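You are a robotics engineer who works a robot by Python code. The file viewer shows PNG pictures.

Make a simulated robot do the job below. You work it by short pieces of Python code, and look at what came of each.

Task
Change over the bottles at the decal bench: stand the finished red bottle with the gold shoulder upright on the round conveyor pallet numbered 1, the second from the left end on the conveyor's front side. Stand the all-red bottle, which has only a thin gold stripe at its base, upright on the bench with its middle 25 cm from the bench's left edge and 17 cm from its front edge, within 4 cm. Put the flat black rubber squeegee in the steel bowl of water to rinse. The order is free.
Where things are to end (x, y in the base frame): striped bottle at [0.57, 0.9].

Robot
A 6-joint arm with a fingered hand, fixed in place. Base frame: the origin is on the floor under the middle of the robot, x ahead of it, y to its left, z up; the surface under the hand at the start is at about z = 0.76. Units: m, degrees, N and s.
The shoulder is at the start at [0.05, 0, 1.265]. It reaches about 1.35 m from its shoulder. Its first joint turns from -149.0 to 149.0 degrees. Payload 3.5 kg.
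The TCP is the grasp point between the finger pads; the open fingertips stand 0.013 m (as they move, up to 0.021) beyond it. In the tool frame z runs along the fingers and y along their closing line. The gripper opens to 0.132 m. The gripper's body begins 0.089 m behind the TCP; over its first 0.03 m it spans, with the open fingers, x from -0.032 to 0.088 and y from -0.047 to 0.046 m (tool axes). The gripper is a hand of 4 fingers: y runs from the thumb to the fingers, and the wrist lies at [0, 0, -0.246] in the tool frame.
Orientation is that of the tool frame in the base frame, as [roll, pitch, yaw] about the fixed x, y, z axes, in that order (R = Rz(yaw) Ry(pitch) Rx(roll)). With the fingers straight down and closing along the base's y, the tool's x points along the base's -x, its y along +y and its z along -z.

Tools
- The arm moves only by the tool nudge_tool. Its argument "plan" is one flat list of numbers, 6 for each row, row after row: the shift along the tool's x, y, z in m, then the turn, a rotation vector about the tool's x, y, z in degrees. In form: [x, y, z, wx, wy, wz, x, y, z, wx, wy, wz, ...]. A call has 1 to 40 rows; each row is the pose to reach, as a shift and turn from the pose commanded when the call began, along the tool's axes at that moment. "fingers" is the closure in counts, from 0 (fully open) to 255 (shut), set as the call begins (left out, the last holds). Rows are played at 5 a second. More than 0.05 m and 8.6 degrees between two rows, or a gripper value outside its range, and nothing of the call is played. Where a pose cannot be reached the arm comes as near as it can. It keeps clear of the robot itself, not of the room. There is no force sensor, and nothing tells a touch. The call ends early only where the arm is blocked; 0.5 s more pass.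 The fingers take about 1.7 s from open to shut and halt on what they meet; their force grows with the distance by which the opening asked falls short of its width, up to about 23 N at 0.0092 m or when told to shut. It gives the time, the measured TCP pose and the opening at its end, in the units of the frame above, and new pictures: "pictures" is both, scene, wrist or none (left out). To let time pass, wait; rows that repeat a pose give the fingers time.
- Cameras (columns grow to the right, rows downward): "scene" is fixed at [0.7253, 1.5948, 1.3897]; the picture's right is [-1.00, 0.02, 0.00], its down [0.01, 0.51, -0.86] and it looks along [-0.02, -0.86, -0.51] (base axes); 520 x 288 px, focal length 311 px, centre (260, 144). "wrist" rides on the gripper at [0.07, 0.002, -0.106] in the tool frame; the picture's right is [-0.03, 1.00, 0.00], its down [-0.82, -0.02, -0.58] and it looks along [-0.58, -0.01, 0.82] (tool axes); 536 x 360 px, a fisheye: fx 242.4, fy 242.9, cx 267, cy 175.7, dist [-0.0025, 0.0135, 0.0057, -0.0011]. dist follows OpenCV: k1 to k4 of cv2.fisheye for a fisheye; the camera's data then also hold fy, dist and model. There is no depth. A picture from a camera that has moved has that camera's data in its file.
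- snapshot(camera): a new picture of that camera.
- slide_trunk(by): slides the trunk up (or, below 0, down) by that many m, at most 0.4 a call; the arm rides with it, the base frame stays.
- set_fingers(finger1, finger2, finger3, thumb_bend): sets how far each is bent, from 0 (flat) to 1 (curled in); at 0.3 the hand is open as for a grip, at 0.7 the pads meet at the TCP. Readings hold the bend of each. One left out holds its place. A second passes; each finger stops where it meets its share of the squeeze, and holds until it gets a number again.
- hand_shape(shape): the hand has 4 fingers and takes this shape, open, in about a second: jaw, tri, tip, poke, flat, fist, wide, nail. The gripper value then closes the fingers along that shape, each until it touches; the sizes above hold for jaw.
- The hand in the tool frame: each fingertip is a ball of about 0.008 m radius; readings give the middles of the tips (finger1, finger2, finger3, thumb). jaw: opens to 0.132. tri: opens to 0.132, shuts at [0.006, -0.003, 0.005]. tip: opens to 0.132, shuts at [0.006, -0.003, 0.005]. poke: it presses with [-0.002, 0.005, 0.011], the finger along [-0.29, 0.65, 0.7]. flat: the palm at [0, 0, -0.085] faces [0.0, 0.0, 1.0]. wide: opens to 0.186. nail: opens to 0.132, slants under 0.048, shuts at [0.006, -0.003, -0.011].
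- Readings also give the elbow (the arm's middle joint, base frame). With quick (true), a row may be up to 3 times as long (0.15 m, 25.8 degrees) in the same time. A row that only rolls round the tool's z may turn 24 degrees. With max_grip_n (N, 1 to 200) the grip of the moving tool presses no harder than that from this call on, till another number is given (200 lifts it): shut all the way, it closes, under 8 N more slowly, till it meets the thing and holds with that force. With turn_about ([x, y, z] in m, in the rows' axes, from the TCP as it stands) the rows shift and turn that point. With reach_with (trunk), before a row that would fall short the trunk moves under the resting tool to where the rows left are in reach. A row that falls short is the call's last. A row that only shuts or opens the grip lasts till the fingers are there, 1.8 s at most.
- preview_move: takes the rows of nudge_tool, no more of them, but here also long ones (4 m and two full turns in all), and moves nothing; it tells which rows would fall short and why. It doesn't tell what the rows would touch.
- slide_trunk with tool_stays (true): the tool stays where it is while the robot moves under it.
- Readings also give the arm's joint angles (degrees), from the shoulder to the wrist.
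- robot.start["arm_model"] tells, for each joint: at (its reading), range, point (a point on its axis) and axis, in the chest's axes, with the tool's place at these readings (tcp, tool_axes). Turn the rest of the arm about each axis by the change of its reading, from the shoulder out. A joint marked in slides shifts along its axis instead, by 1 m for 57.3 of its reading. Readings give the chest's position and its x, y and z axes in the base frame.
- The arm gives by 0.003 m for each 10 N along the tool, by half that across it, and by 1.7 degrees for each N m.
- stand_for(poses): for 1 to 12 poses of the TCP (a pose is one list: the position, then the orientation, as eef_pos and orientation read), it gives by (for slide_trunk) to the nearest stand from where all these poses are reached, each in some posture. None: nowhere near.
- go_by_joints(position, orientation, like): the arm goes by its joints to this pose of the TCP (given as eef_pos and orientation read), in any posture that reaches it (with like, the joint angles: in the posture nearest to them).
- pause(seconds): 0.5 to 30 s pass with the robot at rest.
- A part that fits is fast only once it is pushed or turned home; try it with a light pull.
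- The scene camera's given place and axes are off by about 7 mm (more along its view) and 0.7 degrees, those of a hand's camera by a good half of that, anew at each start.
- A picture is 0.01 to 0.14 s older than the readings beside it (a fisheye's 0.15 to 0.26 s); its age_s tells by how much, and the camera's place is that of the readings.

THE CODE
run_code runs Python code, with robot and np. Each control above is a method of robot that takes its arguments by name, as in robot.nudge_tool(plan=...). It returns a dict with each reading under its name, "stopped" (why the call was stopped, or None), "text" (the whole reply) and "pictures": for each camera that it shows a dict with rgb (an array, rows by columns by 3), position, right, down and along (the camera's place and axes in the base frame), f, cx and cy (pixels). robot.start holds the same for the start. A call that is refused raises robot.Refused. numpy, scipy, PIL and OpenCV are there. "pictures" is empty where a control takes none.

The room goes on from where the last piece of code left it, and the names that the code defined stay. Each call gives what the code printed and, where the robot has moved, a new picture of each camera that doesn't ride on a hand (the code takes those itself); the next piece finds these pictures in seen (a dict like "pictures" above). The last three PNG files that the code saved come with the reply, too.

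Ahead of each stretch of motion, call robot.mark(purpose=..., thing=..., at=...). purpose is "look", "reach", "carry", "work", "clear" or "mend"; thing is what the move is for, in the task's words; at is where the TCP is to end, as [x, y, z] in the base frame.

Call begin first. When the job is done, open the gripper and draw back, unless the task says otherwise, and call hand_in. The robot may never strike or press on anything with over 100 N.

Request:
begin()

```text
The code runs in /workdir/runs/start0.
t: 0.0
eef_pos: [0.6904, 0.4194, 1.019]
orientation: [-180.0, 0.0, 179.9]
grip_width: 0.1318
shape: jaw
bend: [0.3, 0.3, 0.3, 0.3]
fingertips: [[0.0182, 0.0744, 0.0049], [-0.0181, 0.0743, 0.0054], [-0.0186, -0.0737, 0.0061], [0.0185, -0.0739, 0.005]]
joint angles: [-33.3, 0.0, 7.6, 8.8, 0.0, -90.0, -56.7]
elbow: [0.6078, 0.3658, 1.2662]
trunk travel left (down, up): [-0.93, 0.04]
chest position: [0.0, 0.0008, 1.2655]
chest axes: [[1.0, 0.0, 0.0], [0.0, 1.0, 0.0], [0.0, 0.0, 1.0]]
at 0 s; pictures: scene
```

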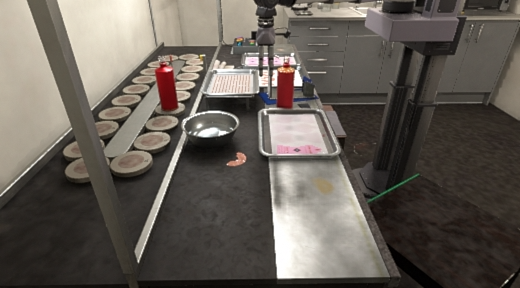

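```python
from PIL import Image
import json
print({k:v for k,v in robot.start.items() if k not in ('pictures','text')})
s=robot.snapshot(camera='scene'); w=robot.snapshot(camera='wrist')
def save(p,name,sc=3,box=None):
    im=Image.fromarray(np.asarray(p['rgb']).astype('uint8'))
    if box: im=im.crop(box)
    im=im.resize((int(im.width*sc),int(im.height*sc)),Image.LANCZOS); im.save(name)
S0=s['pictures']['scene']; W0=w['pictures']['wrist']
print({k:v for k,v in S0.items() if k!='rgb'});print({k:v for k,v in W0.items() if k!='rgb'})
save(S0,'s.png');save(W0,'w.png',2.5);save(S0,'sz.png',6,(120,20,360,190))
```

```text
{'stopped': None, 't': 0.0, 'eef_pos': [0.6904, 0.4194, 1.019], 'orientation': [-180.0, 0.0, 179.9], 'grip_width': 0.1318, 'shape': 'jaw', 'bend': [0.3, 0.3, 0.3, 0.3], 'fingertips': [[0.0182, 0.0744, 0.0049], [-0.0181, 0.0743, 0.0054], [-0.0186, -0.0737, 0.0061], [0.0185, -0.0739, 0.005]], 'joint angles': [-33.3, 0.0, 7.6, 8.8, 0.0, -90.0, -56.7], 'elbow': [0.6078, 0.3658, 1.2662], 'trunk travel left (down, up)': [-0.93, 0.04], 'chest position': [0.0, 0.0008, 1.2655], 'chest axes': [[1.0, 0.0, 0.0], [0.0, 1.0, 0.0], [0.0, 0.0, 1.0]], 'arm_model': {'at': [-33.27, 0.0, 7.55, 8.8, 0.0, -90.0, -56.73], 'range': [[-147.0, 147.0], [0.0, 0.0], [0.0, 18.0], [0.0, 18.0], [-164.0, 164.0], [-115.0, 115.0], [-172.0, 172.0]], 'point': [[0.05, 0.0, -0.11], [0.05, 0.0, 0.0], [0.4612, 0.2698, 0.0], [0.6063, 0.365, 0.0], [0.6063, 0.365, 0.0], [0.6899, 0.4198, 0.0], [0.6899, 0.4198, -0.065]], 'axis': [[0.0, 0.0, -1.0], [0.0, 0.0, 0.0], [0.8361, 0.5486, 0.0], [0.8361, 0.5486, 0.0], [0.8361, 0.5486, 0.0], [0.5486, -0.8361, 0.0], [0.0, -0.0001, -1.0]], 'slides': [False, False, True, True, False, False, False], 'tcp': [0.6899, 0.4198, -0.2463], 'tool_axes': [[-1.0, 0.0, 0.0],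 [0.0, 1.0, -0.0001], [0.0, -0.0001, -1.0]]}}
{'position': array([0.7253, 1.5948, 1.3897]), 'right': array([-0.9998,  0.0195,  0.    ]), 'down': array([ 0.0099,  0.5104, -0.8599]), 'along': array([-0.0168, -0.8597, -0.5105]), 'f': 311.2, 'cx': 260.0, 'cy': 144.0, 'age_s': 0.081}
{'position': array([0.6206, 0.4225, 1.1258]), 'right': array([2.390e-02, 9.997e-01, 4.000e-04]), 'down': array([ 0.8165, -0.0197,  0.577 ]), 'along': array([ 0.5769, -0.0135, -0.8167]), 'f': 242.4, 'cx': 267.0, 'cy': 175.7, 'fy': 242.9, 'dist': array([-0.0025,  0.0135,  0.0057, -0.0011]), 'model': 'fisheye', 'age_s': 0.198}
at 0 s; pictures: s.png, w.png, sz.png
```

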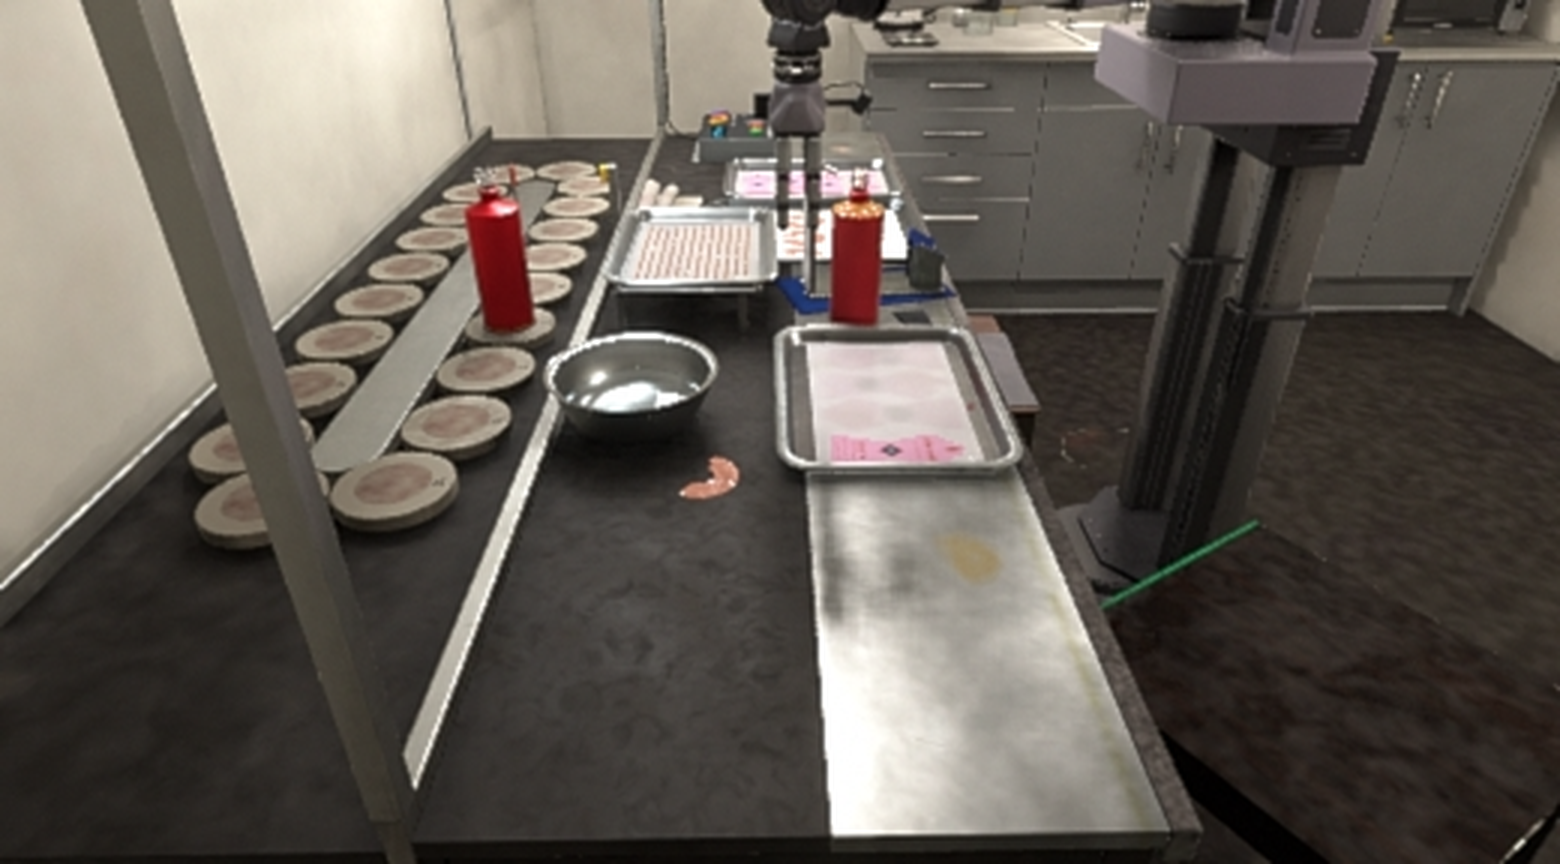

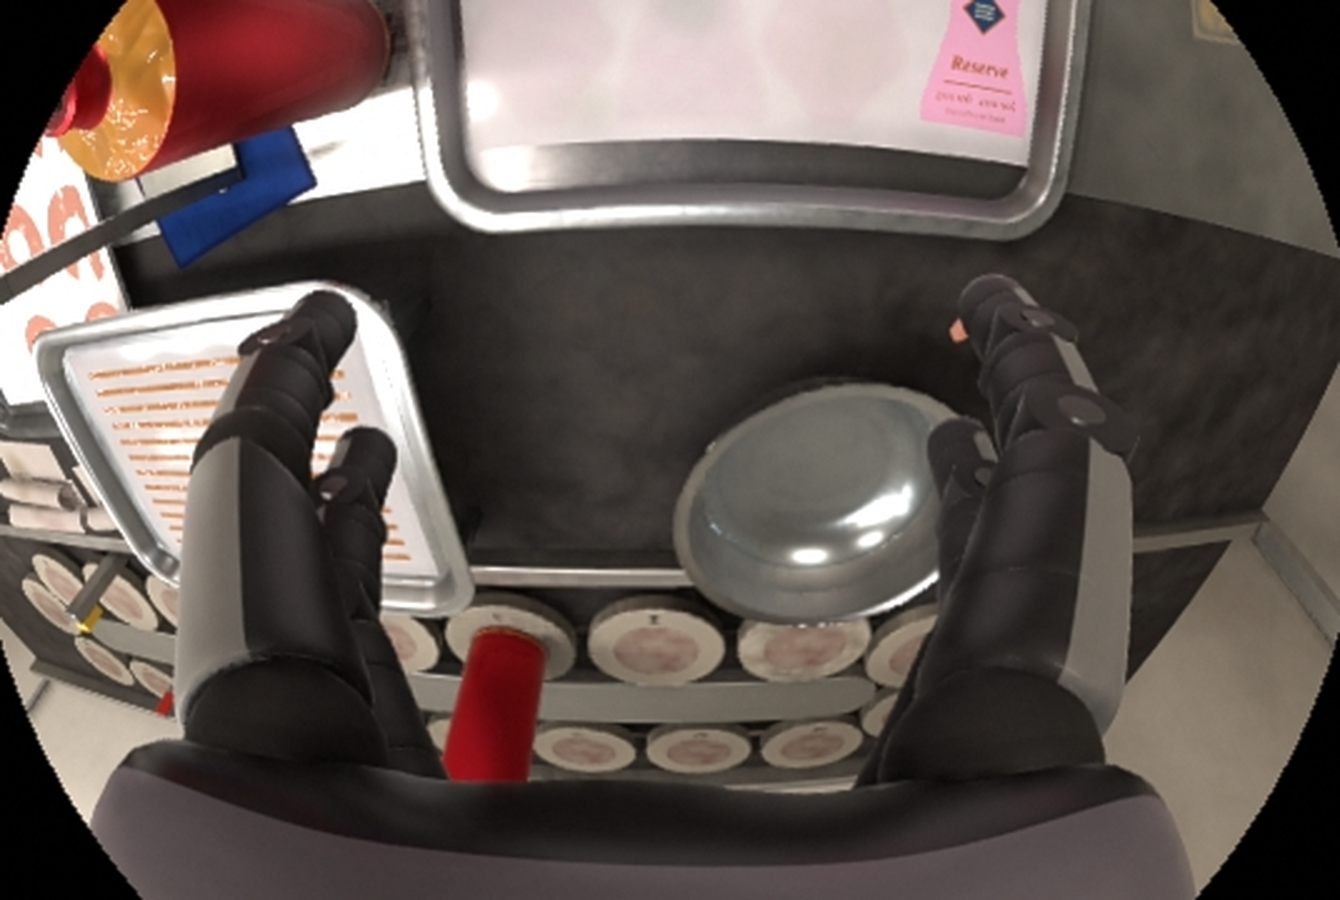

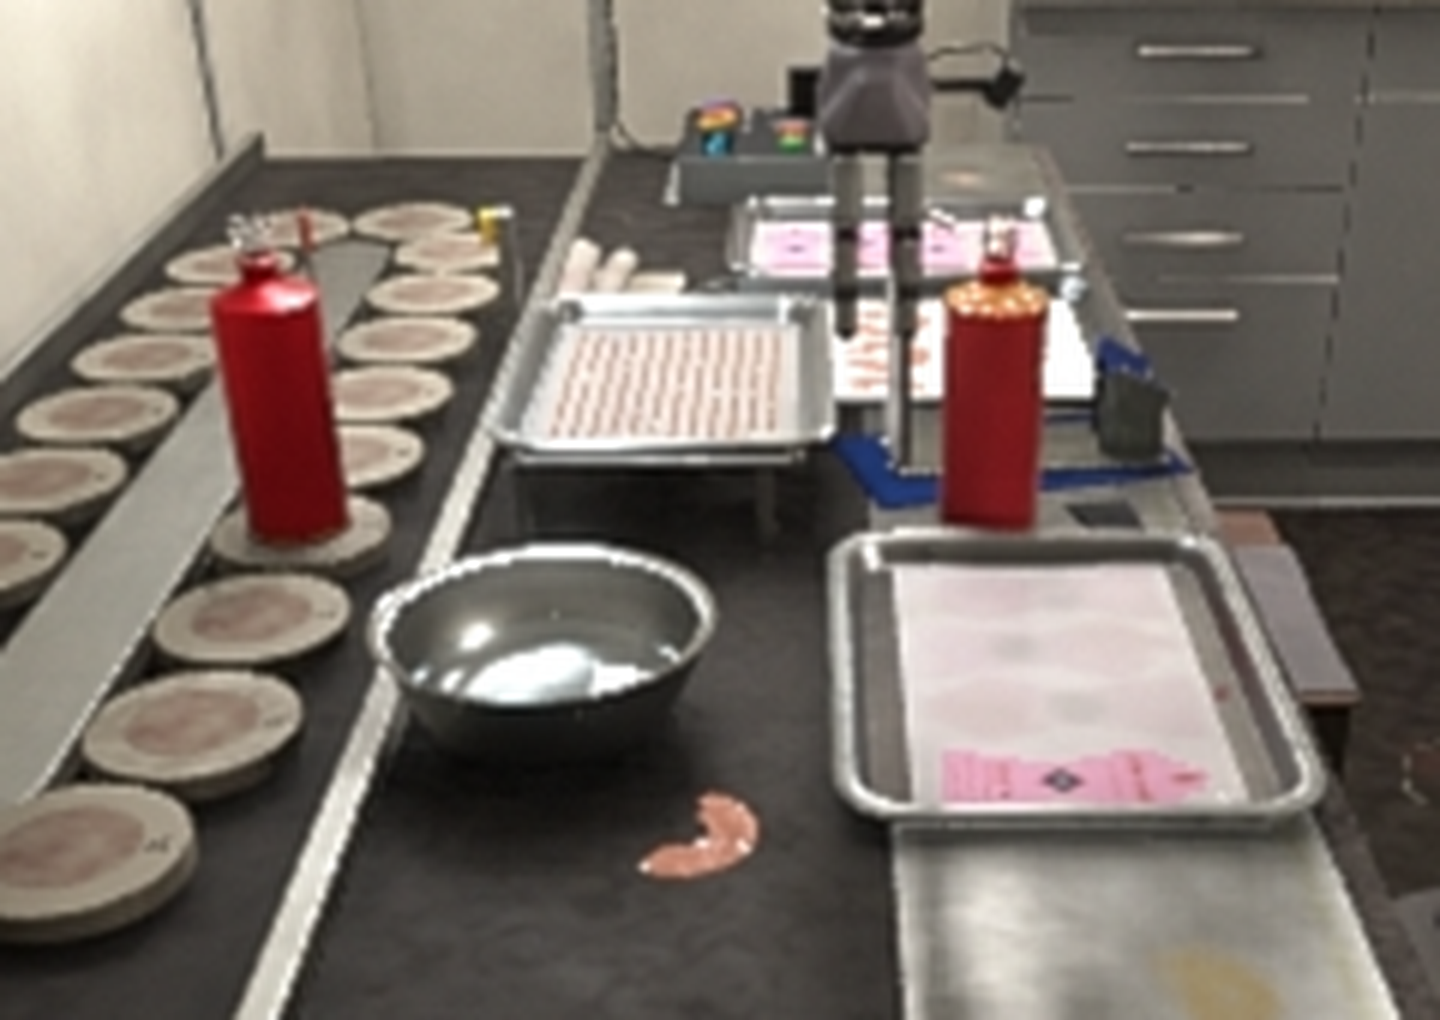

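```python
import cv2
from scipy.spatial.transform import Rotation as Rot
def ray(p,u,v):
    if p.get('model')=='fisheye':
        K=np.array([[p['f'],0,p['cx']],[0,p['fy'],p['cy']],[0,0,1.]])
        x=(u-p['cx'])/p['f'];y=(v-p['cy'])/p['fy'];td=np.hypot(x,y);th=td;k=p['dist']
        for i in range(30):
            f=th*(1+k[0]*th**2+k[1]*th**4+k[2]*th**6+k[3]*th**8)-td
            df=1+3*k[0]*th**2+5*k[1]*th**4+7*k[2]*th**6+9*k[3]*th**8
            th-=f/df
        c=np.array([np.sin(th)*x/max(td,1e-9),np.sin(th)*y/max(td,1e-9),np.cos(th)])
    else:
        c=np.array([(u-p['cx'])/p['f'],(v-p['cy'])/p['f'],1]);c/=np.linalg.norm(c)
    d=c[0]*np.array(p['right'])+c[1]*np.array(p['down'])+c[2]*np.array(p['along'])
    return np.array(p['position']),d/np.linalg.norm(d)
def onz(p,u,v,z):
    o,d=ray(p,u,v);return o+d*(z-o[2])/d[2]
def proj(p,X):
    X=np.atleast_2d(X)-np.array(p['position'])
    c=np.stack([X@np.array(p['right']),X@np.array(p['down']),X@np.array(p['along'])],1)
    if p.get('model')=='fisheye':
        r=np.hypot(c[:,0],c[:,1]);th=np.arctan2(r,c[:,2]);k=p['dist']
        td=th*(1+k[0]*th**2+k[1]*th**4+k[2]*th**6+k[3]*th**8)
        return np.stack([p['cx']+p['f']*td*c[:,0]/r,p['cy']+p['fy']*td*c[:,1]/r],1)
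    return np.stack([p['cx']+p['f']*c[:,0]/c[:,2],p['cy']+p['f']*c[:,1]/c[:,2]],1)
def tri(*obs):
    A=np.zeros((3,3));b=np.zeros(3);R=[]
    for p,u,v in obs:
        o,d=ray(p,u,v);M=np.eye(3)-np.outer(d,d);A+=M;b+=M@o;R.append((o,M))
    X=np.linalg.solve(A,b);return X.round(4),[round(float(np.linalg.norm(M@(X-o))),4) for o,M in R]
np.set_printoptions(precision=4,suppress=True)
def crop(p,name,box,sc,grid=10,pts=None,gam=1.0):
    from PIL import ImageDraw
    a=np.asarray(p['rgb']).astype(float)/255
    a=(a**gam*255).astype('uint8')
    im=Image.fromarray(a).crop(box);im=im.resize((im.width*sc,im.height*sc),Image.BICUBIC)
    d=ImageDraw.Draw(im)
    if grid:
        for x in range(-(-box[0]//grid)*grid,box[2],grid):
            X=(x-box[0]+.5)*sc;d.line([(X,0),(X,8)],fill=(0,255,0));d.text((X+2,8),str(x),fill=(0,255,0))
        for y in range(-(-box[1]//grid)*grid,box[3],grid):
            Y=(y-box[1]+.5)*sc;d.line([(0,Y),(8,Y)],fill=(0,255,0));d.text((10,Y-5),str(y),fill=(0,255,0))
    if pts is not None:
        for u,v in pts:
            X=(u-box[0]+.5)*sc;Y=(v-box[1]+.5)*sc;d.ellipse([X-1.5,Y-1.5,X+1.5,Y+1.5],fill=(0,255,255))
    im.save(name)
for n,(u,v) in dict(benchFL=(1172/3,833/3),benchFL2=(1200/3,833/3),steelL=(830/3,835/3),backL=(415/3,840/3),gold=(285,107),sq=(304,106),bowl=(210,138),p0=(131,163),p1=(152,141),p2=(162,123),p3=(170,108)).items():
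    print(n,onz(S0,u,v,0.76),onz(S0,u,v,0.79))
crop(S0,'a.png',(250,45,340,125),12,gam=.8)
crop(S0,'b.png',(50,45,250,190),7,gam=.8)
crop(W0,'c.png',(150,200,400,330),6,gam=.9)
```

```text
benchFL [0.4159 1.1423 0.76  ] [0.4306 1.1638 0.79  ]
benchFL2 [0.3944 1.1427 0.76  ] [0.4102 1.1642 0.79  ]
steelL [0.6781 1.1389 0.76  ] [0.6804 1.1606 0.79  ]
backL [0.9942 1.1371 0.76  ] [0.9813 1.1589 0.79  ]
gold [0.5737 0.1776 0.76  ] [0.5809 0.2451 0.79  ]
sq [0.4778 0.1673 0.76  ] [0.4896 0.2353 0.79  ]
bowl [0.9084 0.4822 0.76  ] [0.8997 0.5352 0.79  ]
p0 [1.1707 0.6591 0.76  ] [1.1495 0.7036 0.79  ]
p1 [1.1392 0.5022 0.76  ] [1.1195 0.5543 0.79  ]
p2 [1.1392 0.3419 0.76  ] [1.1194 0.4016 0.79  ]
p3 [1.1408 0.1786 0.76  ] [1.121  0.2461 0.79  ]
at 0 s; pictures: a.png, b.png, c.png
```

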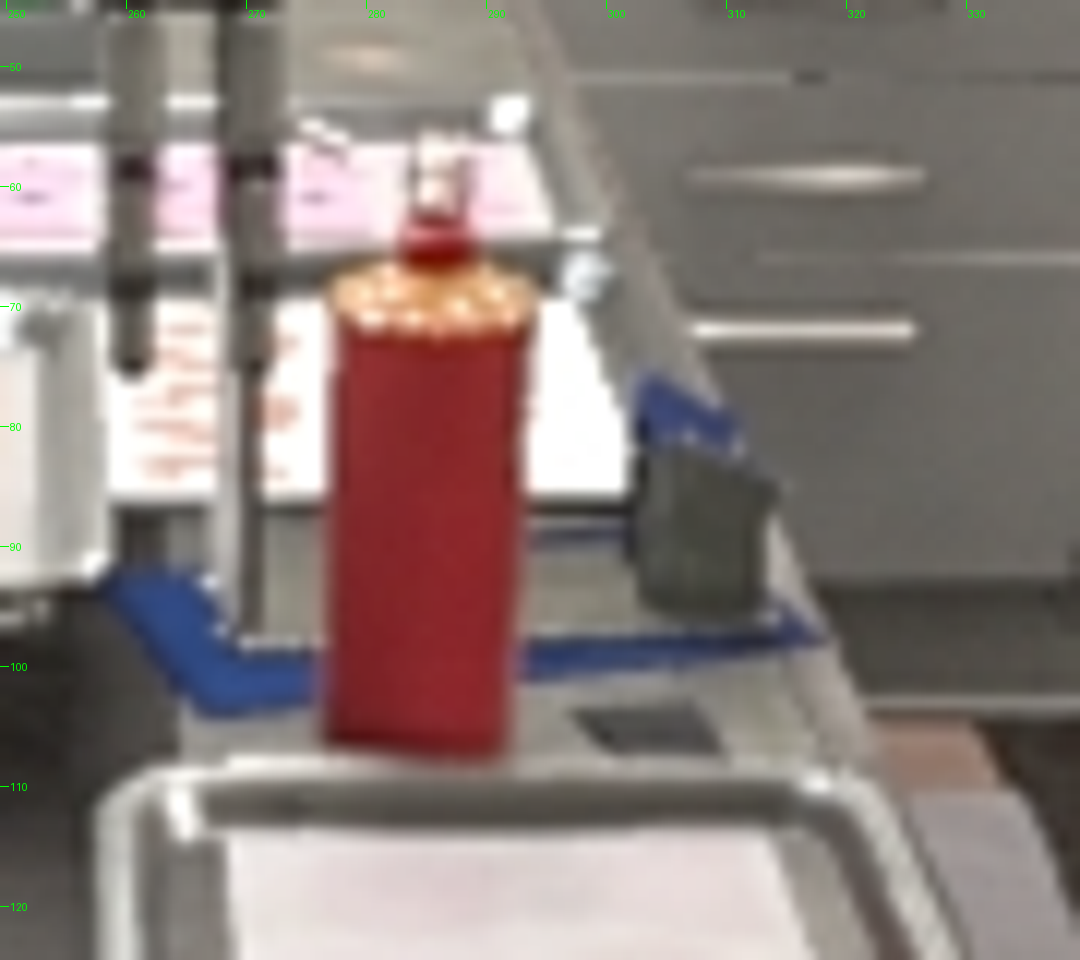

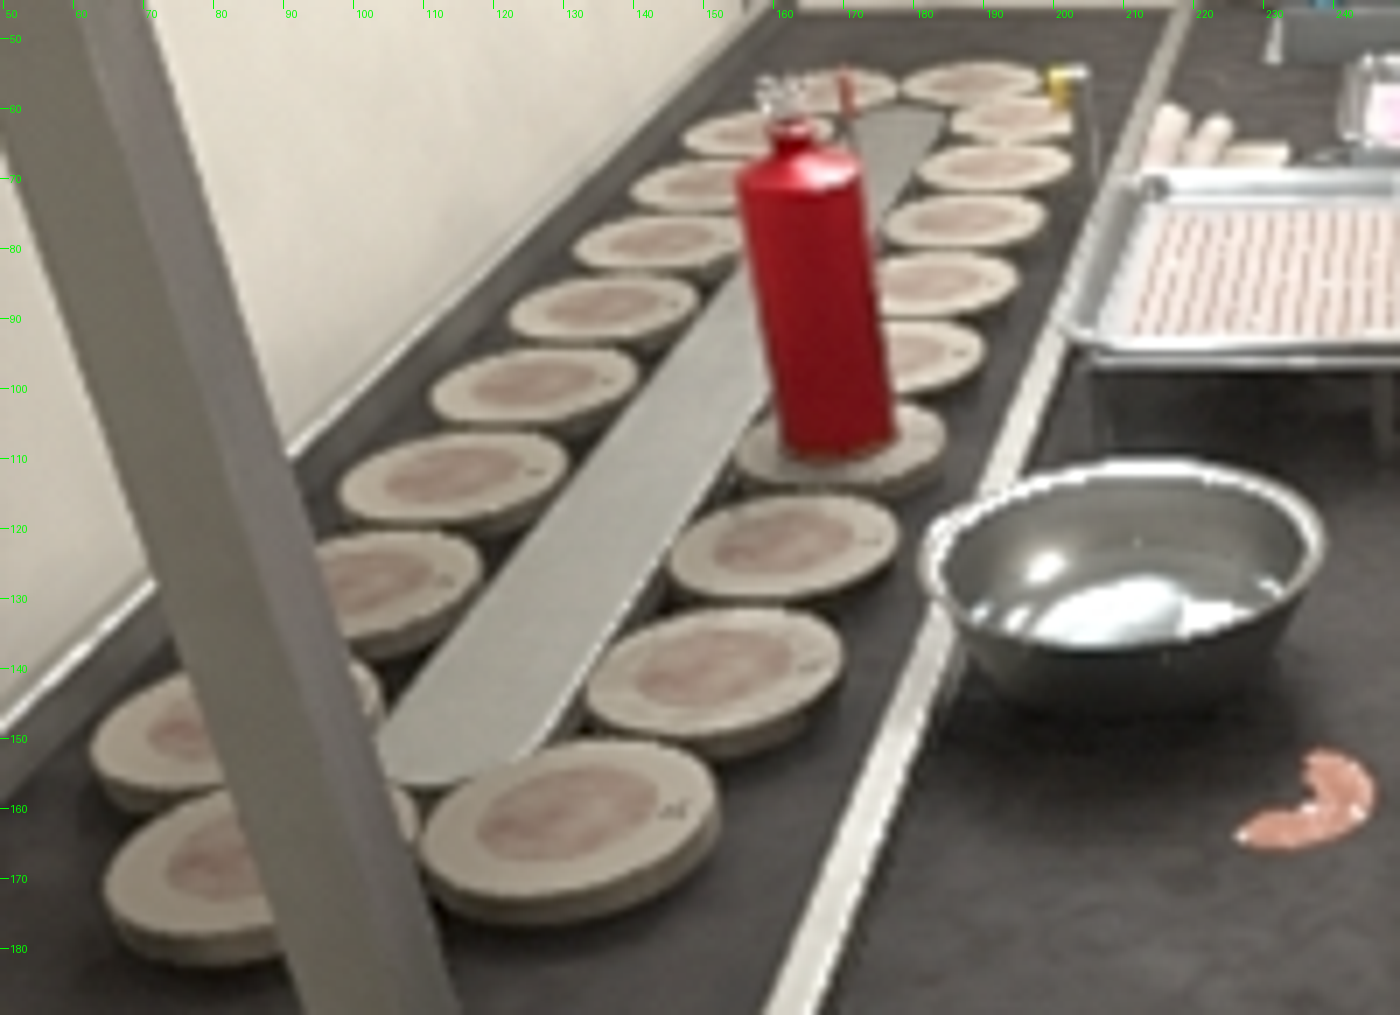

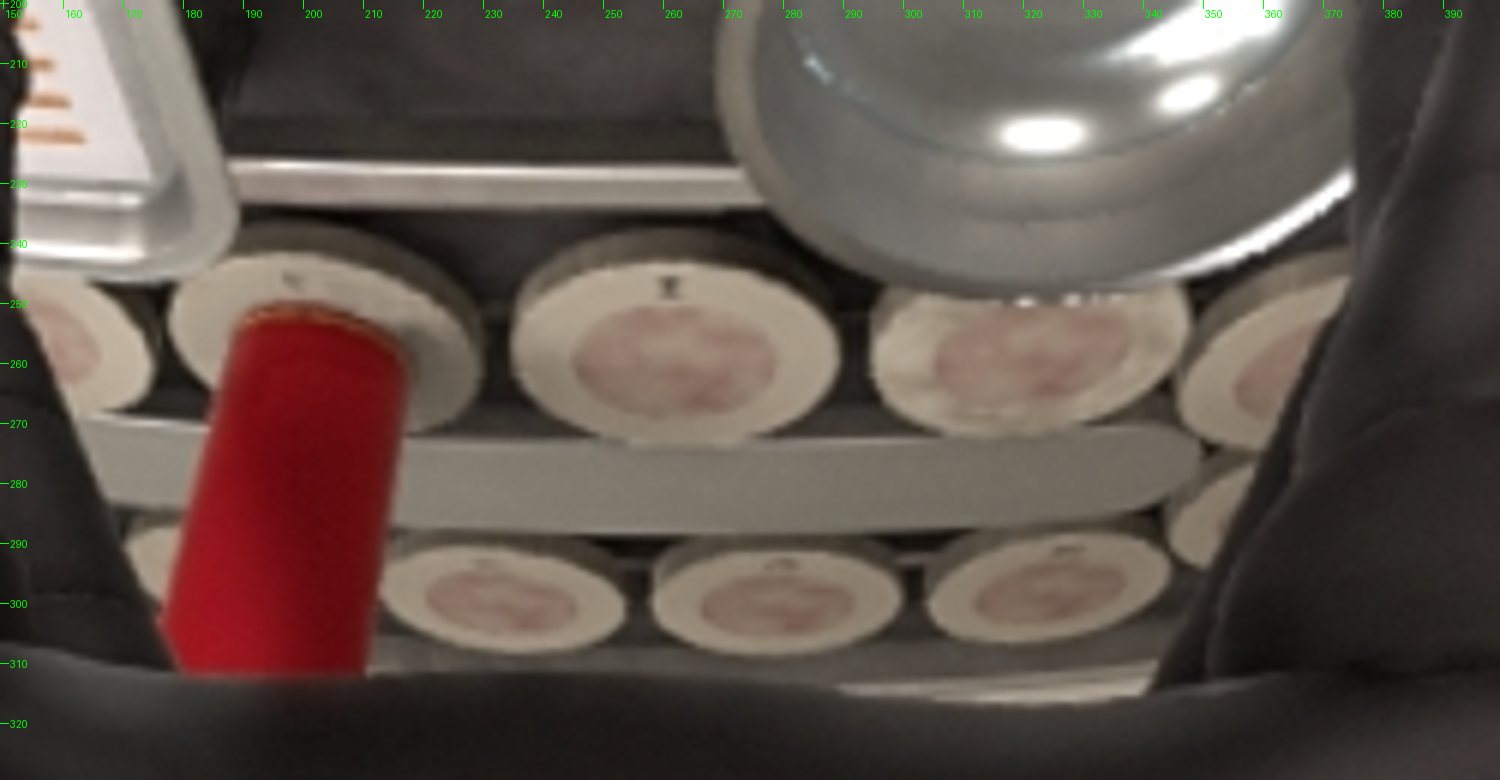

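```python
print('p2',tri((S0,161.5,122.5),(W0,262,259.5)))
print('p2 label',tri((S0,174,121.7),(W0,261,247.5)))
print('p1',tri((S0,151.5,140.5),(W0,321.5,257.5)))
print('tips',proj(S0,[[0.6904-0.0182,0.4194+0.0744,1.014],[0.6904+0.0181,0.4194+0.0744,1.014],[0.6904-0.0182,0.4194-0.0744,1.014],[0.6904+0.0181,0.4194-0.0744,1.014]]))
crop(W0,'a.png',(0,0,200,130),7)
crop(W0,'b.png',(0,100,220,270),6)
crop(S0,'c.png',(190,50,350,170),9,gam=.75)
```

```text
p2 (array([1.1195, 0.3971, 0.7842]), [0.0066, 0.0066])
p2 label (array([1.0657, 0.3971, 0.7878]), [0.0063, 0.0063])
p1 (array([1.1216, 0.5451, 0.782 ]), [0.0055, 0.0055])
tips [[268.6376  78.5999]
 [258.7228  78.6631]
 [267.053   66.5502]
 [258.1389  66.6012]]
at 0 s; pictures: a.png, b.png, c.png
```

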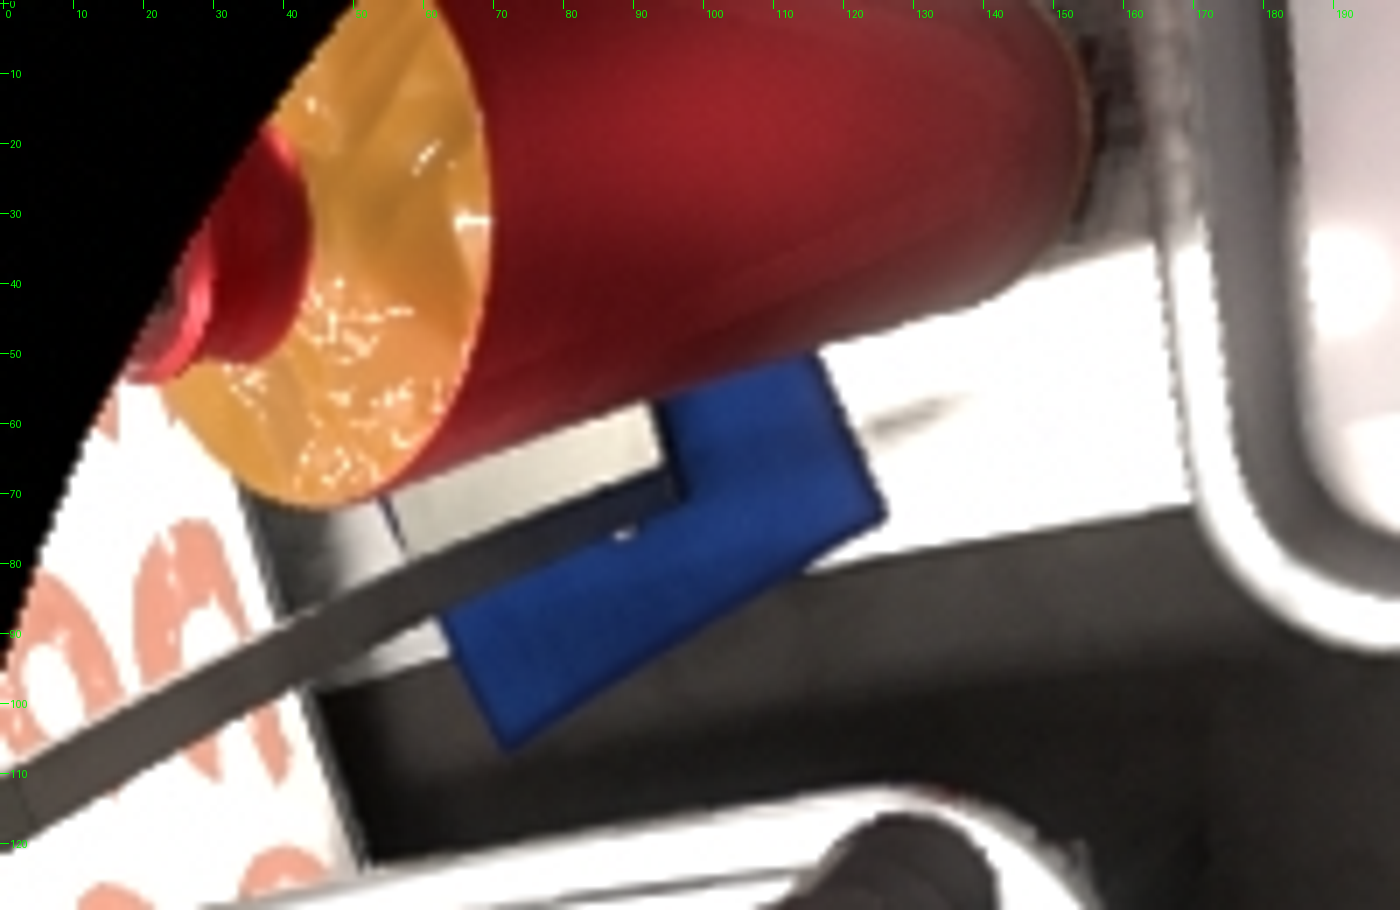

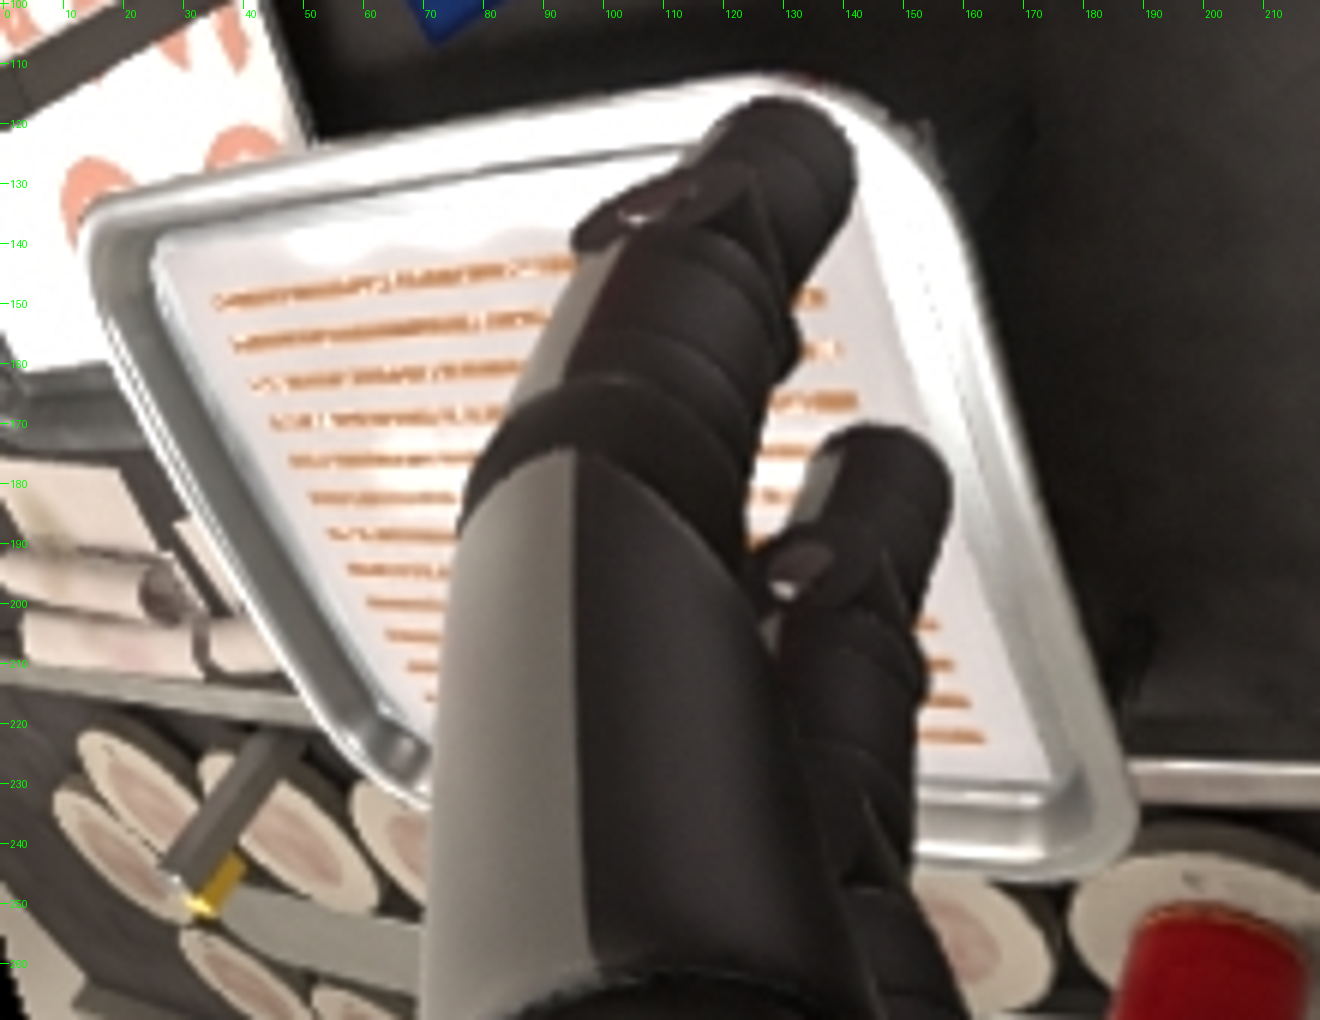

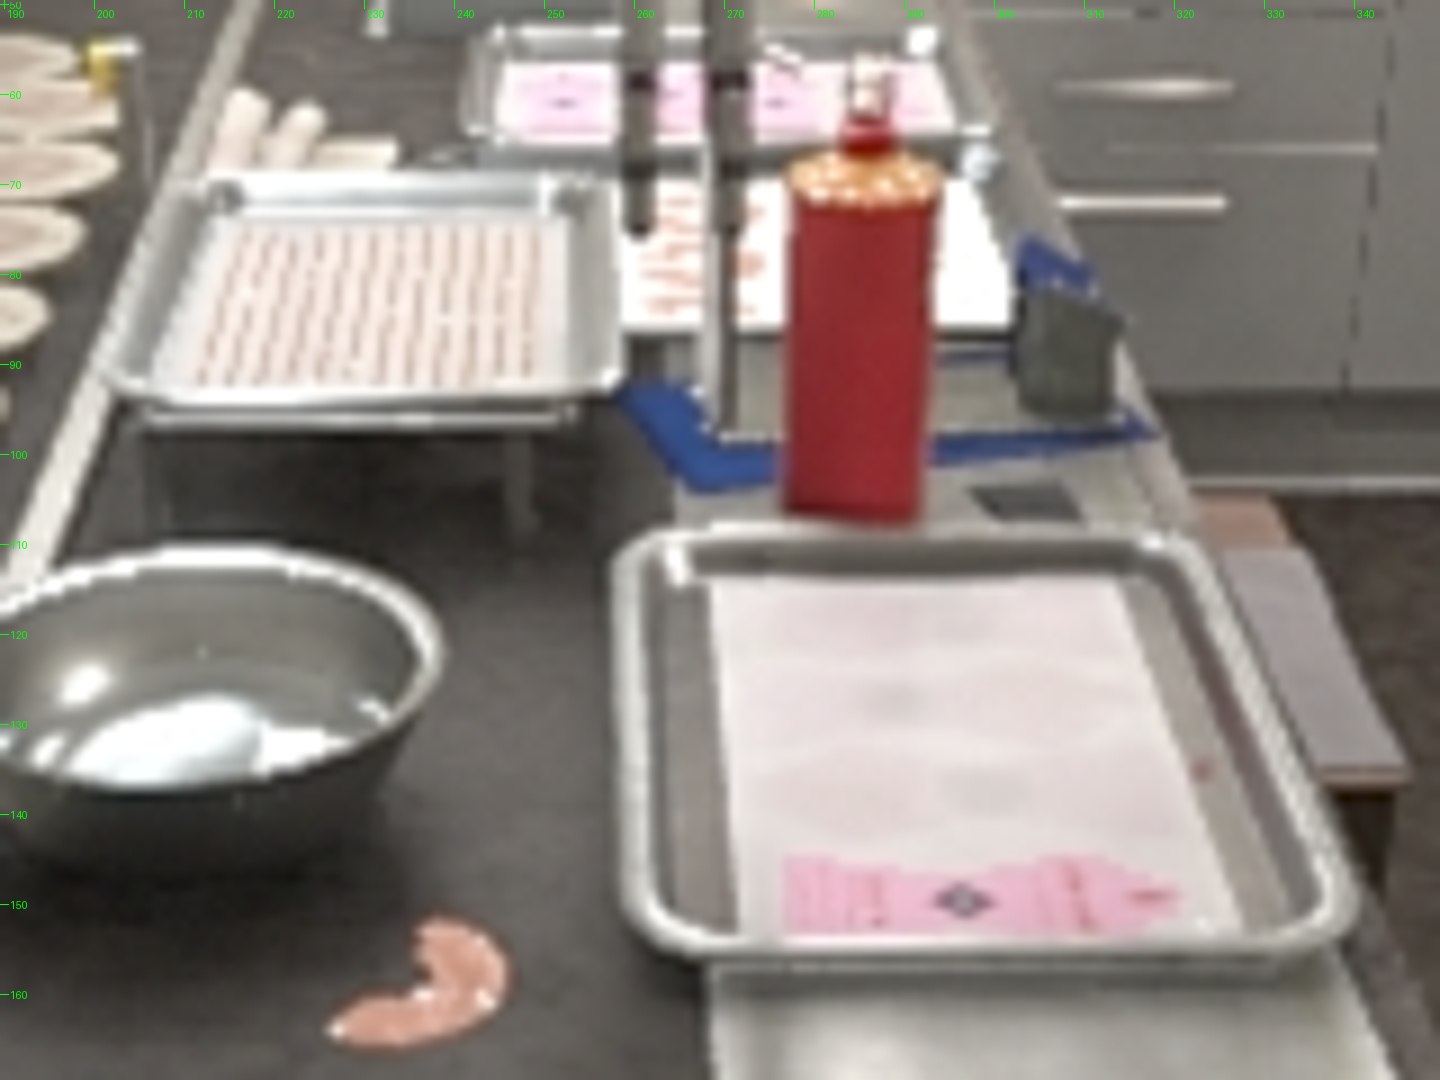

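```python
def Rof(o): return Rot.from_euler('xyz',o,degrees=True).as_matrix()
st=robot.start
tips=np.array(st['eef_pos'])+np.array(st['fingertips'])@Rof(st['orientation']).T
print(tips,proj(W0,tips),proj(S0,tips))
crop(W0,'a.png',(330,0,500,210),6,pts=proj(W0,tips),gam=.7)
crop(W0,'b.png',(90,90,200,210),8,pts=proj(W0,tips),gam=.7)
crop(S0,'c.png',(240,0,300,90),12,pts=proj(S0,tips),gam=.75)
```

```text
[[0.6723 0.4938 1.0141]
 [0.7086 0.4937 1.0136]
 [0.7089 0.3457 1.0129]
 [0.6718 0.3455 1.014 ]] [[397.4735 133.1084]
 [382.7323 184.7849]
 [151.1413 188.8154]
 [133.0695 138.1281]] [[268.6029  78.5765]
 [258.6871  78.7571]
 [258.0508  66.9171]
 [267.1634  66.5883]]
at 0 s; pictures: a.png, b.png, c.png
```

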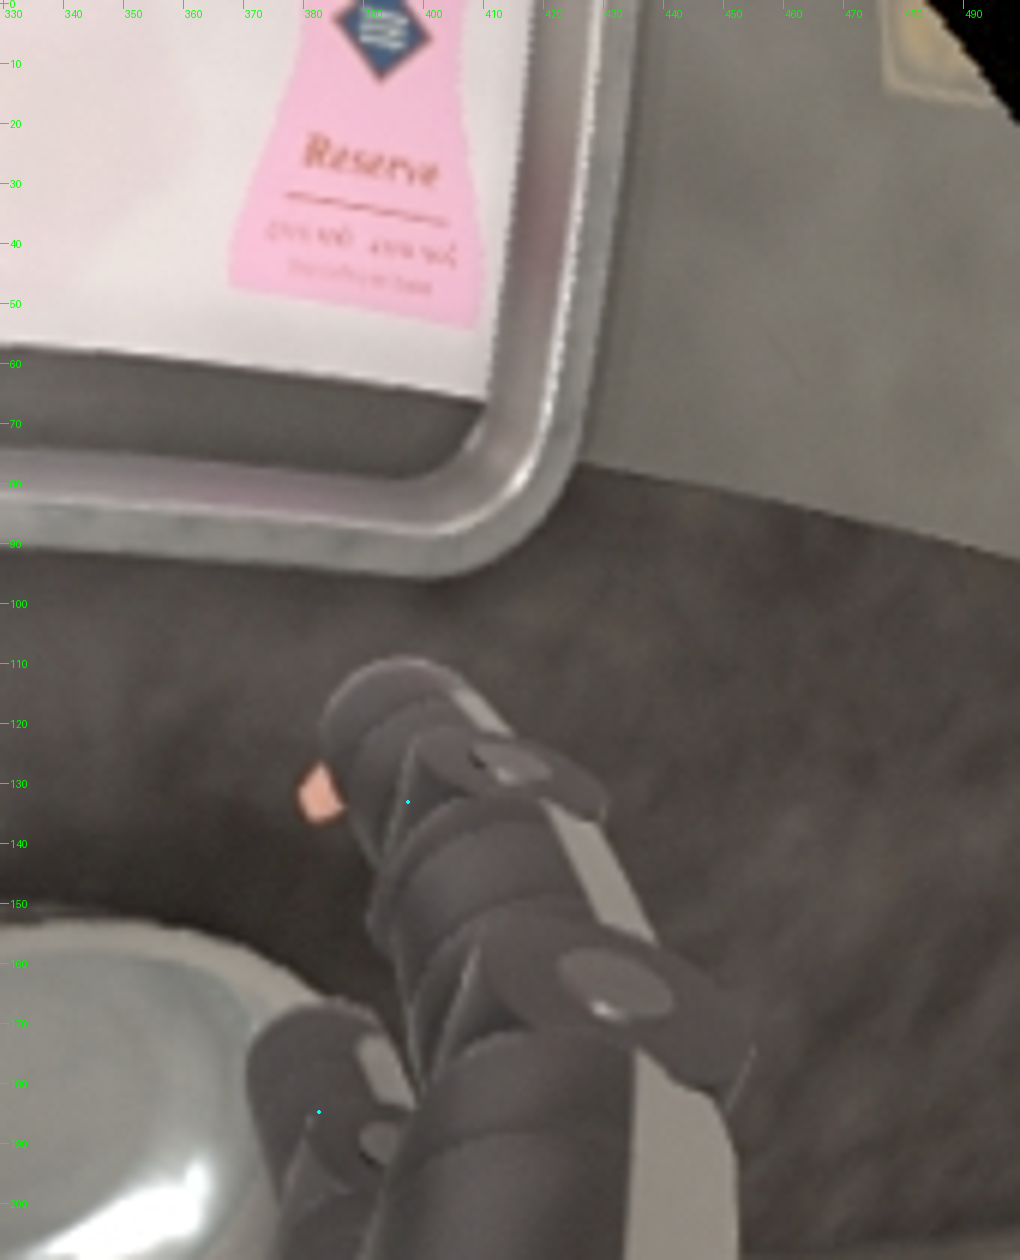

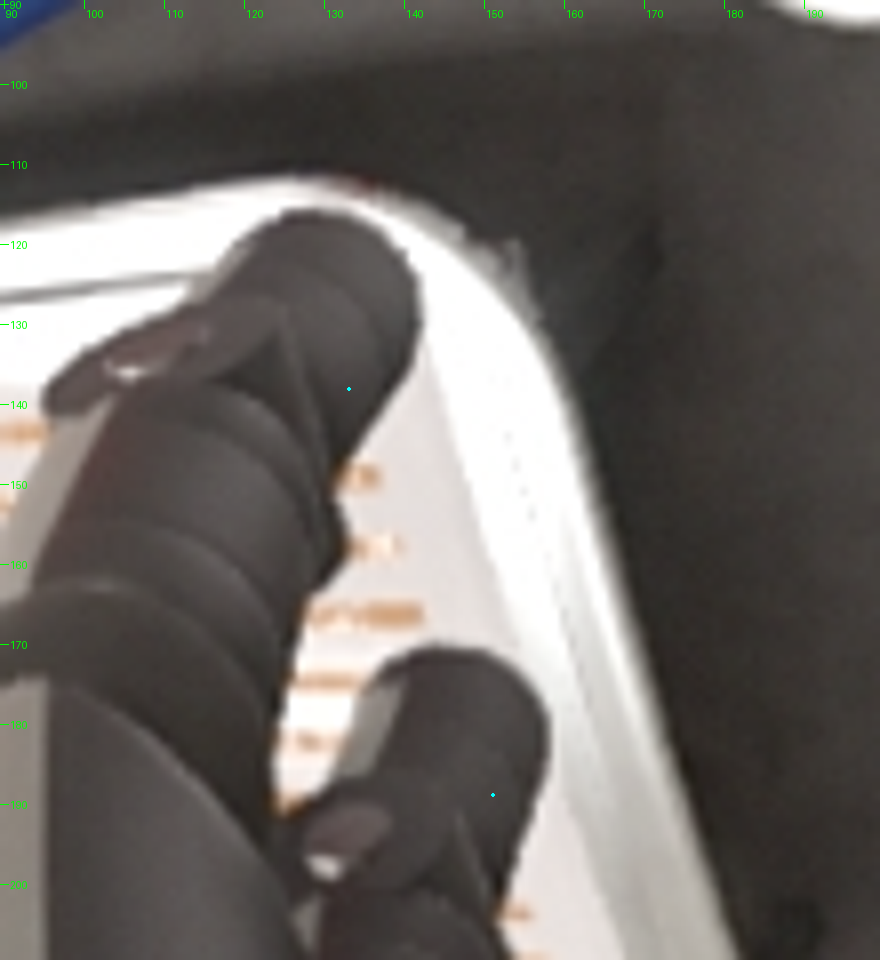

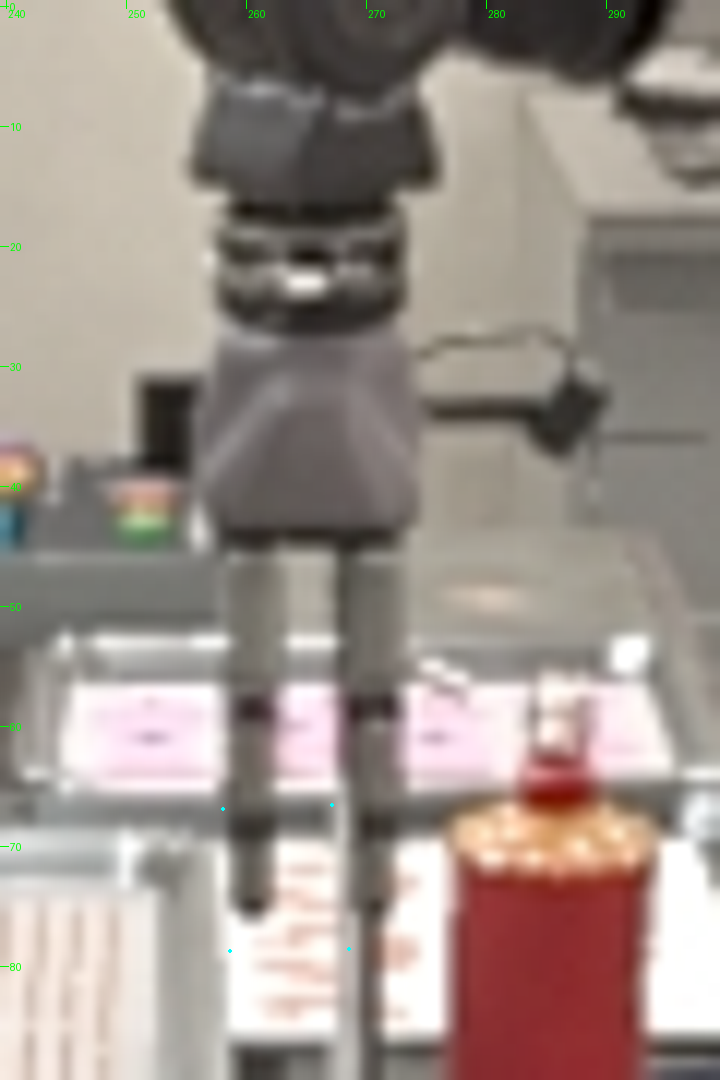

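```python
from scipy.optimize import least_squares
def corr(p,x):
    # x: scene rot3, trans3 ; wrist rot3, trans3 (camera axes)
    q=dict(p);k=6 if p.get('model')=='fisheye' else 0
    M=np.stack([p['right'],p['down'],p['along']],1)
    U,_,V=np.linalg.svd(M);M=U@V
    M2=M@Rot.from_rotvec(x[k:k+3]).as_matrix()
    q['right'],q['down'],q['along']=M2.T;q['position']=np.array(p['position'])+M@x[k+3:k+6]
    return q
KN=[(W0,tips[0],(396.5,122.5),2.5),(W0,tips[1],(382.5,178),2.5),(W0,tips[2],(146,182),2.5),(W0,tips[3],(129.5,128.5),2.5),
    (S0,tips[0],(270.5,74.2),.6),(S0,tips[1],(260.4,74.4),.6)]
PT={'p2':([(S0,161.5,122.5),(W0,262,259.5)],None),
    'p2l':([(S0,174,121.7),(W0,261,247.5)],None),
    'p1':([(S0,151.5,140.5),(W0,321.5,257.5)],None),
    'blue':([(S0,267,104),(W0,126,73)],0.762),
    'dia':([(S0,296.5,149.5),(W0,393,4)],0.764),
    'pinkc':([(S0,276.7,144.7),(W0,367.5,47)],0.764),
    }
def BA(verbose=True):
    names=list(PT)
    x0=np.concatenate([np.zeros(12)]+[tri(*PT[n][0])[0] for n in names])
    sig=np.array([.008]*3+[.005,.005,.008]+[.005]*3+[.003,.003,.004])
    def res(x):
        r=[x[:12]/sig];C={}
        def c(p):
            if id(p) not in C:C[id(p)]=corr(p,x)
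            return C[id(p)]
        for p,X,uv,s in KN:r.append((proj(c(p),X)[0]-uv)/s)
        for i,n in enumerate(names):
            X=x[12+3*i:15+3*i]
            for p,u,v in PT[n][0]:r.append((proj(c(p),X)[0]-(u,v))/(1.0 if p.get('model') else .6))
            if PT[n][1] is not None:r.append([(X[2]-PT[n][1])/.004])
        return np.concatenate(r)
    o=least_squares(res,x0,x_scale=.01)
    if verbose:
        print('cam',o.x[:12],'cost',o.cost);print(res(o.x).round(1))
        for i,n in enumerate(names):print(n,o.x[12+3*i:15+3*i])
    return o.x[:12]
CX=BA()
S=corr(S0,CX);W=corr(W0,CX)
for n,(u,v) in dict(benchFL=(1200/3-.33,833/3-.33),steelL=(830/3-.33,835/3-.33),steelFar=(264.5,105),sq1=(297.5,103.5),sq2=(307,103.2),sq3=(309.7,107.3),sq4=(300.5,107.5)).items():print(n,onz(S,u,v,.76))
print(onz(W,426,76.5,.76),onz(W,169,71.5,.76),onz(W,500,93,.76))
```

```text
cam [-0.0102 -0.0046  0.0001 -0.0015  0.0029  0.0031 -0.0009  0.0009 -0.0002
  0.0015  0.0045  0.0023] cost 3.420009813429893
[-1.3 -0.6  0.  -0.3  0.6  0.4 -0.2  0.2 -0.   0.5  1.5  0.6  0.   0.6
 -0.1 -0.2  0.5 -0.1 -0.1  0.4 -0.   0.1  0.2  0.1  0.   0.1 -0.   0.1
  0.1  0.1 -0.   0.1 -0.  -0.   0.  -0.  -0.   0.1 -0.  -0.   0.1  0.1
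 -0.1  0.   0.1 -0.1 -0.4 -0.1  0.1 -0.3 -0.2]
p2 [1.1316 0.3999 0.773 ]
p2l [1.0778 0.3997 0.7762]
p1 [1.1321 0.5505 0.7728]
blue [0.6724 0.1924 0.7624]
dia [0.5763 0.6119 0.7637]
pinkc [0.6493 0.5749 0.7632]
benchFL [0.4047 1.1524 0.76  ]
steelL [0.6844 1.1492 0.76  ]
steelFar [0.6846 0.1979 0.76  ]
sq1 [0.5216 0.1834 0.76  ]
sq2 [0.4744 0.1808 0.76  ]
sq3 [0.4684 0.2292 0.76  ]
sq4 [0.5128 0.2306 0.76  ]
[0.6847 0.6941 0.76  ] [0.6825 0.2699 0.76  ] [0.686  0.9084 0.76  ]
at 0 s; pictures: none, as the robot has not moved
```

```python
def circ(c,r,n=72):
    a=np.linspace(0,2*np.pi,n,endpoint=False);return np.stack([c[0]+r*np.cos(a),c[1]+r*np.sin(a),np.full(n,c[2])],1)
def fitcirc(obs,x0,fix={}):
    def full(x):
        x=x.copy()
        for k,v in fix.items():x[k]=v
        return x
    def res(x):
        x=full(x);r=[]
        for p,pts in obs:
            P=proj(p,circ(x[:3],x[3],1440))
            for q in pts:
                d=np.linalg.norm(P-q,axis=1);i=d.argmin();t=P[(i+1)%1440]-P[i-1];t/=np.linalg.norm(t)
                r.append(t[0]*(q[1]-P[i][1])-t[1]*(q[0]-P[i][0]))
        return np.array(r)
    o=least_squares(res,np.array(x0,float),x_scale=.01,diff_step=1e-4);return full(o.x),res(o.x).round(1)
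# gold shoulder
g=fitcirc([(W,[(62,0),(67,12),(69.5,28),(68,44),(63,58),(54,69.5),(45,72),(33,67),(24,58)]),(S,[(276.8,69.3),(294.2,69.3),(285.5,72.7),(280,71.8),(291,71.8)])],[.575,.22,.95,.037]);print('gold shoulder',g)
g2=fitcirc([(W,[(147,0),(152.5,9),(155,19),(153,30),(147,39)]),(S,[(284,108),(277,106),(291.5,107)])],[.575,.22,.76,.037],{2:.761});print('gold base',g2)
b=fitcirc([(W,[(269,210),(272,224),(279,235),(294,245),(318,249),(345,245),(375,231),(353,153),(340,153),(370,157)]),(S,[(181,125),(238.7,122),(213,110),(207,137.3),(190,115),(230,113),(228,133),(189,134)])],[.9,.54,.83,.1]);print('bowl',b)
print('striped base',fitcirc([(W,[(190,252.5),(197,249.5),(205,251),(213,256),(217,261)]),(S,[(161,108),(168,110.5),(177,107)])],[1.13,.25,.773,.036],{2:.773}))
print('tray corner',tri((S,202,92),(W,186,243)),tri((S,257,92),(W,146,119)),tri((S,257,69.5),(W,14,137)))
# post
print('post base',onz(S,269.5,98,.765),onz(W,96,68,.765))
def atxy(p,u,v,xy):
    o,d=ray(p,u,v);t=(np.array(xy)-o[:2])@d[:2]/(d[:2]@d[:2]);return o+t*d
print('post top',atxy(S,269,65,onz(W,96,68,.765)[:2]))
for v in (69.3,66,62.5,55.5): print(v,atxy(S,286,v,g[0][:2]))
for u,v in ((163.5,70.5),(163,65),(162.5,61.5),(161.5,55)): print(atxy(S,u,v,(1.132,.25)))
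print('block',onz(S,308,96.5,.765),atxy(S,303,76,onz(S,304,93,.765)[:2]))
```

```text
gold shoulder (array([0.5886, 0.2144, 0.9405, 0.0398]), array([ 0.4, -0.1, -0.2, -0.3, -0.3,  0.6,  0.2, -0.7,  0.2,  0.4, -0.3,
        0.2,  0.1, -0.4]))
gold base (array([0.5911, 0.2208, 0.761 , 0.0382]), array([ 0.7, -0.6, -0.1,  0.2,  0.4, -2. , -0.7, -0.5]))
bowl (array([0.902 , 0.5313, 0.8382, 0.1098]), array([ 0.2, -0.1,  0.3,  0.3, -0.7, -1. ,  1.1, -0.1, -0.3,  0.1, -0.2,
       -0.3,  0.4,  0.3,  0.3, -0.1,  0.2, -0.2]))
striped base (array([1.1345, 0.2452, 0.773 , 0.0381]), array([-0.2,  0.7,  0.3, -0.6,  0.4, -0.1, -0.4, -0.5]))
tray corner (array([0.9688, 0.2651, 0.8553]), [0.0016, 0.0016]) (array([0.7224, 0.267 , 0.8561]), [0.0017, 0.0017]) (array([ 0.7179, -0.0413,  0.8597]), [0.0009, 0.0009])
post base [0.6572 0.1234 0.765 ] [0.6517 0.1342 0.765 ]
post top [0.6623 0.1337 0.938 ]
69.3 [0.5885 0.2144 0.9424]
66 [0.5891 0.2143 0.9576]
62.5 [0.5898 0.2143 0.9735]
55.5 [0.591  0.2142 1.0047]
[1.1313 0.2498 0.9524]
[1.1296 0.2493 0.9768]
[1.1293 0.2492 0.9921]
[1.1289 0.2491 1.0201]
block [0.4591 0.1081 0.765 ] [0.4845 0.0587 0.8568]
at 0 s; pictures: none, as the robot has not moved
```

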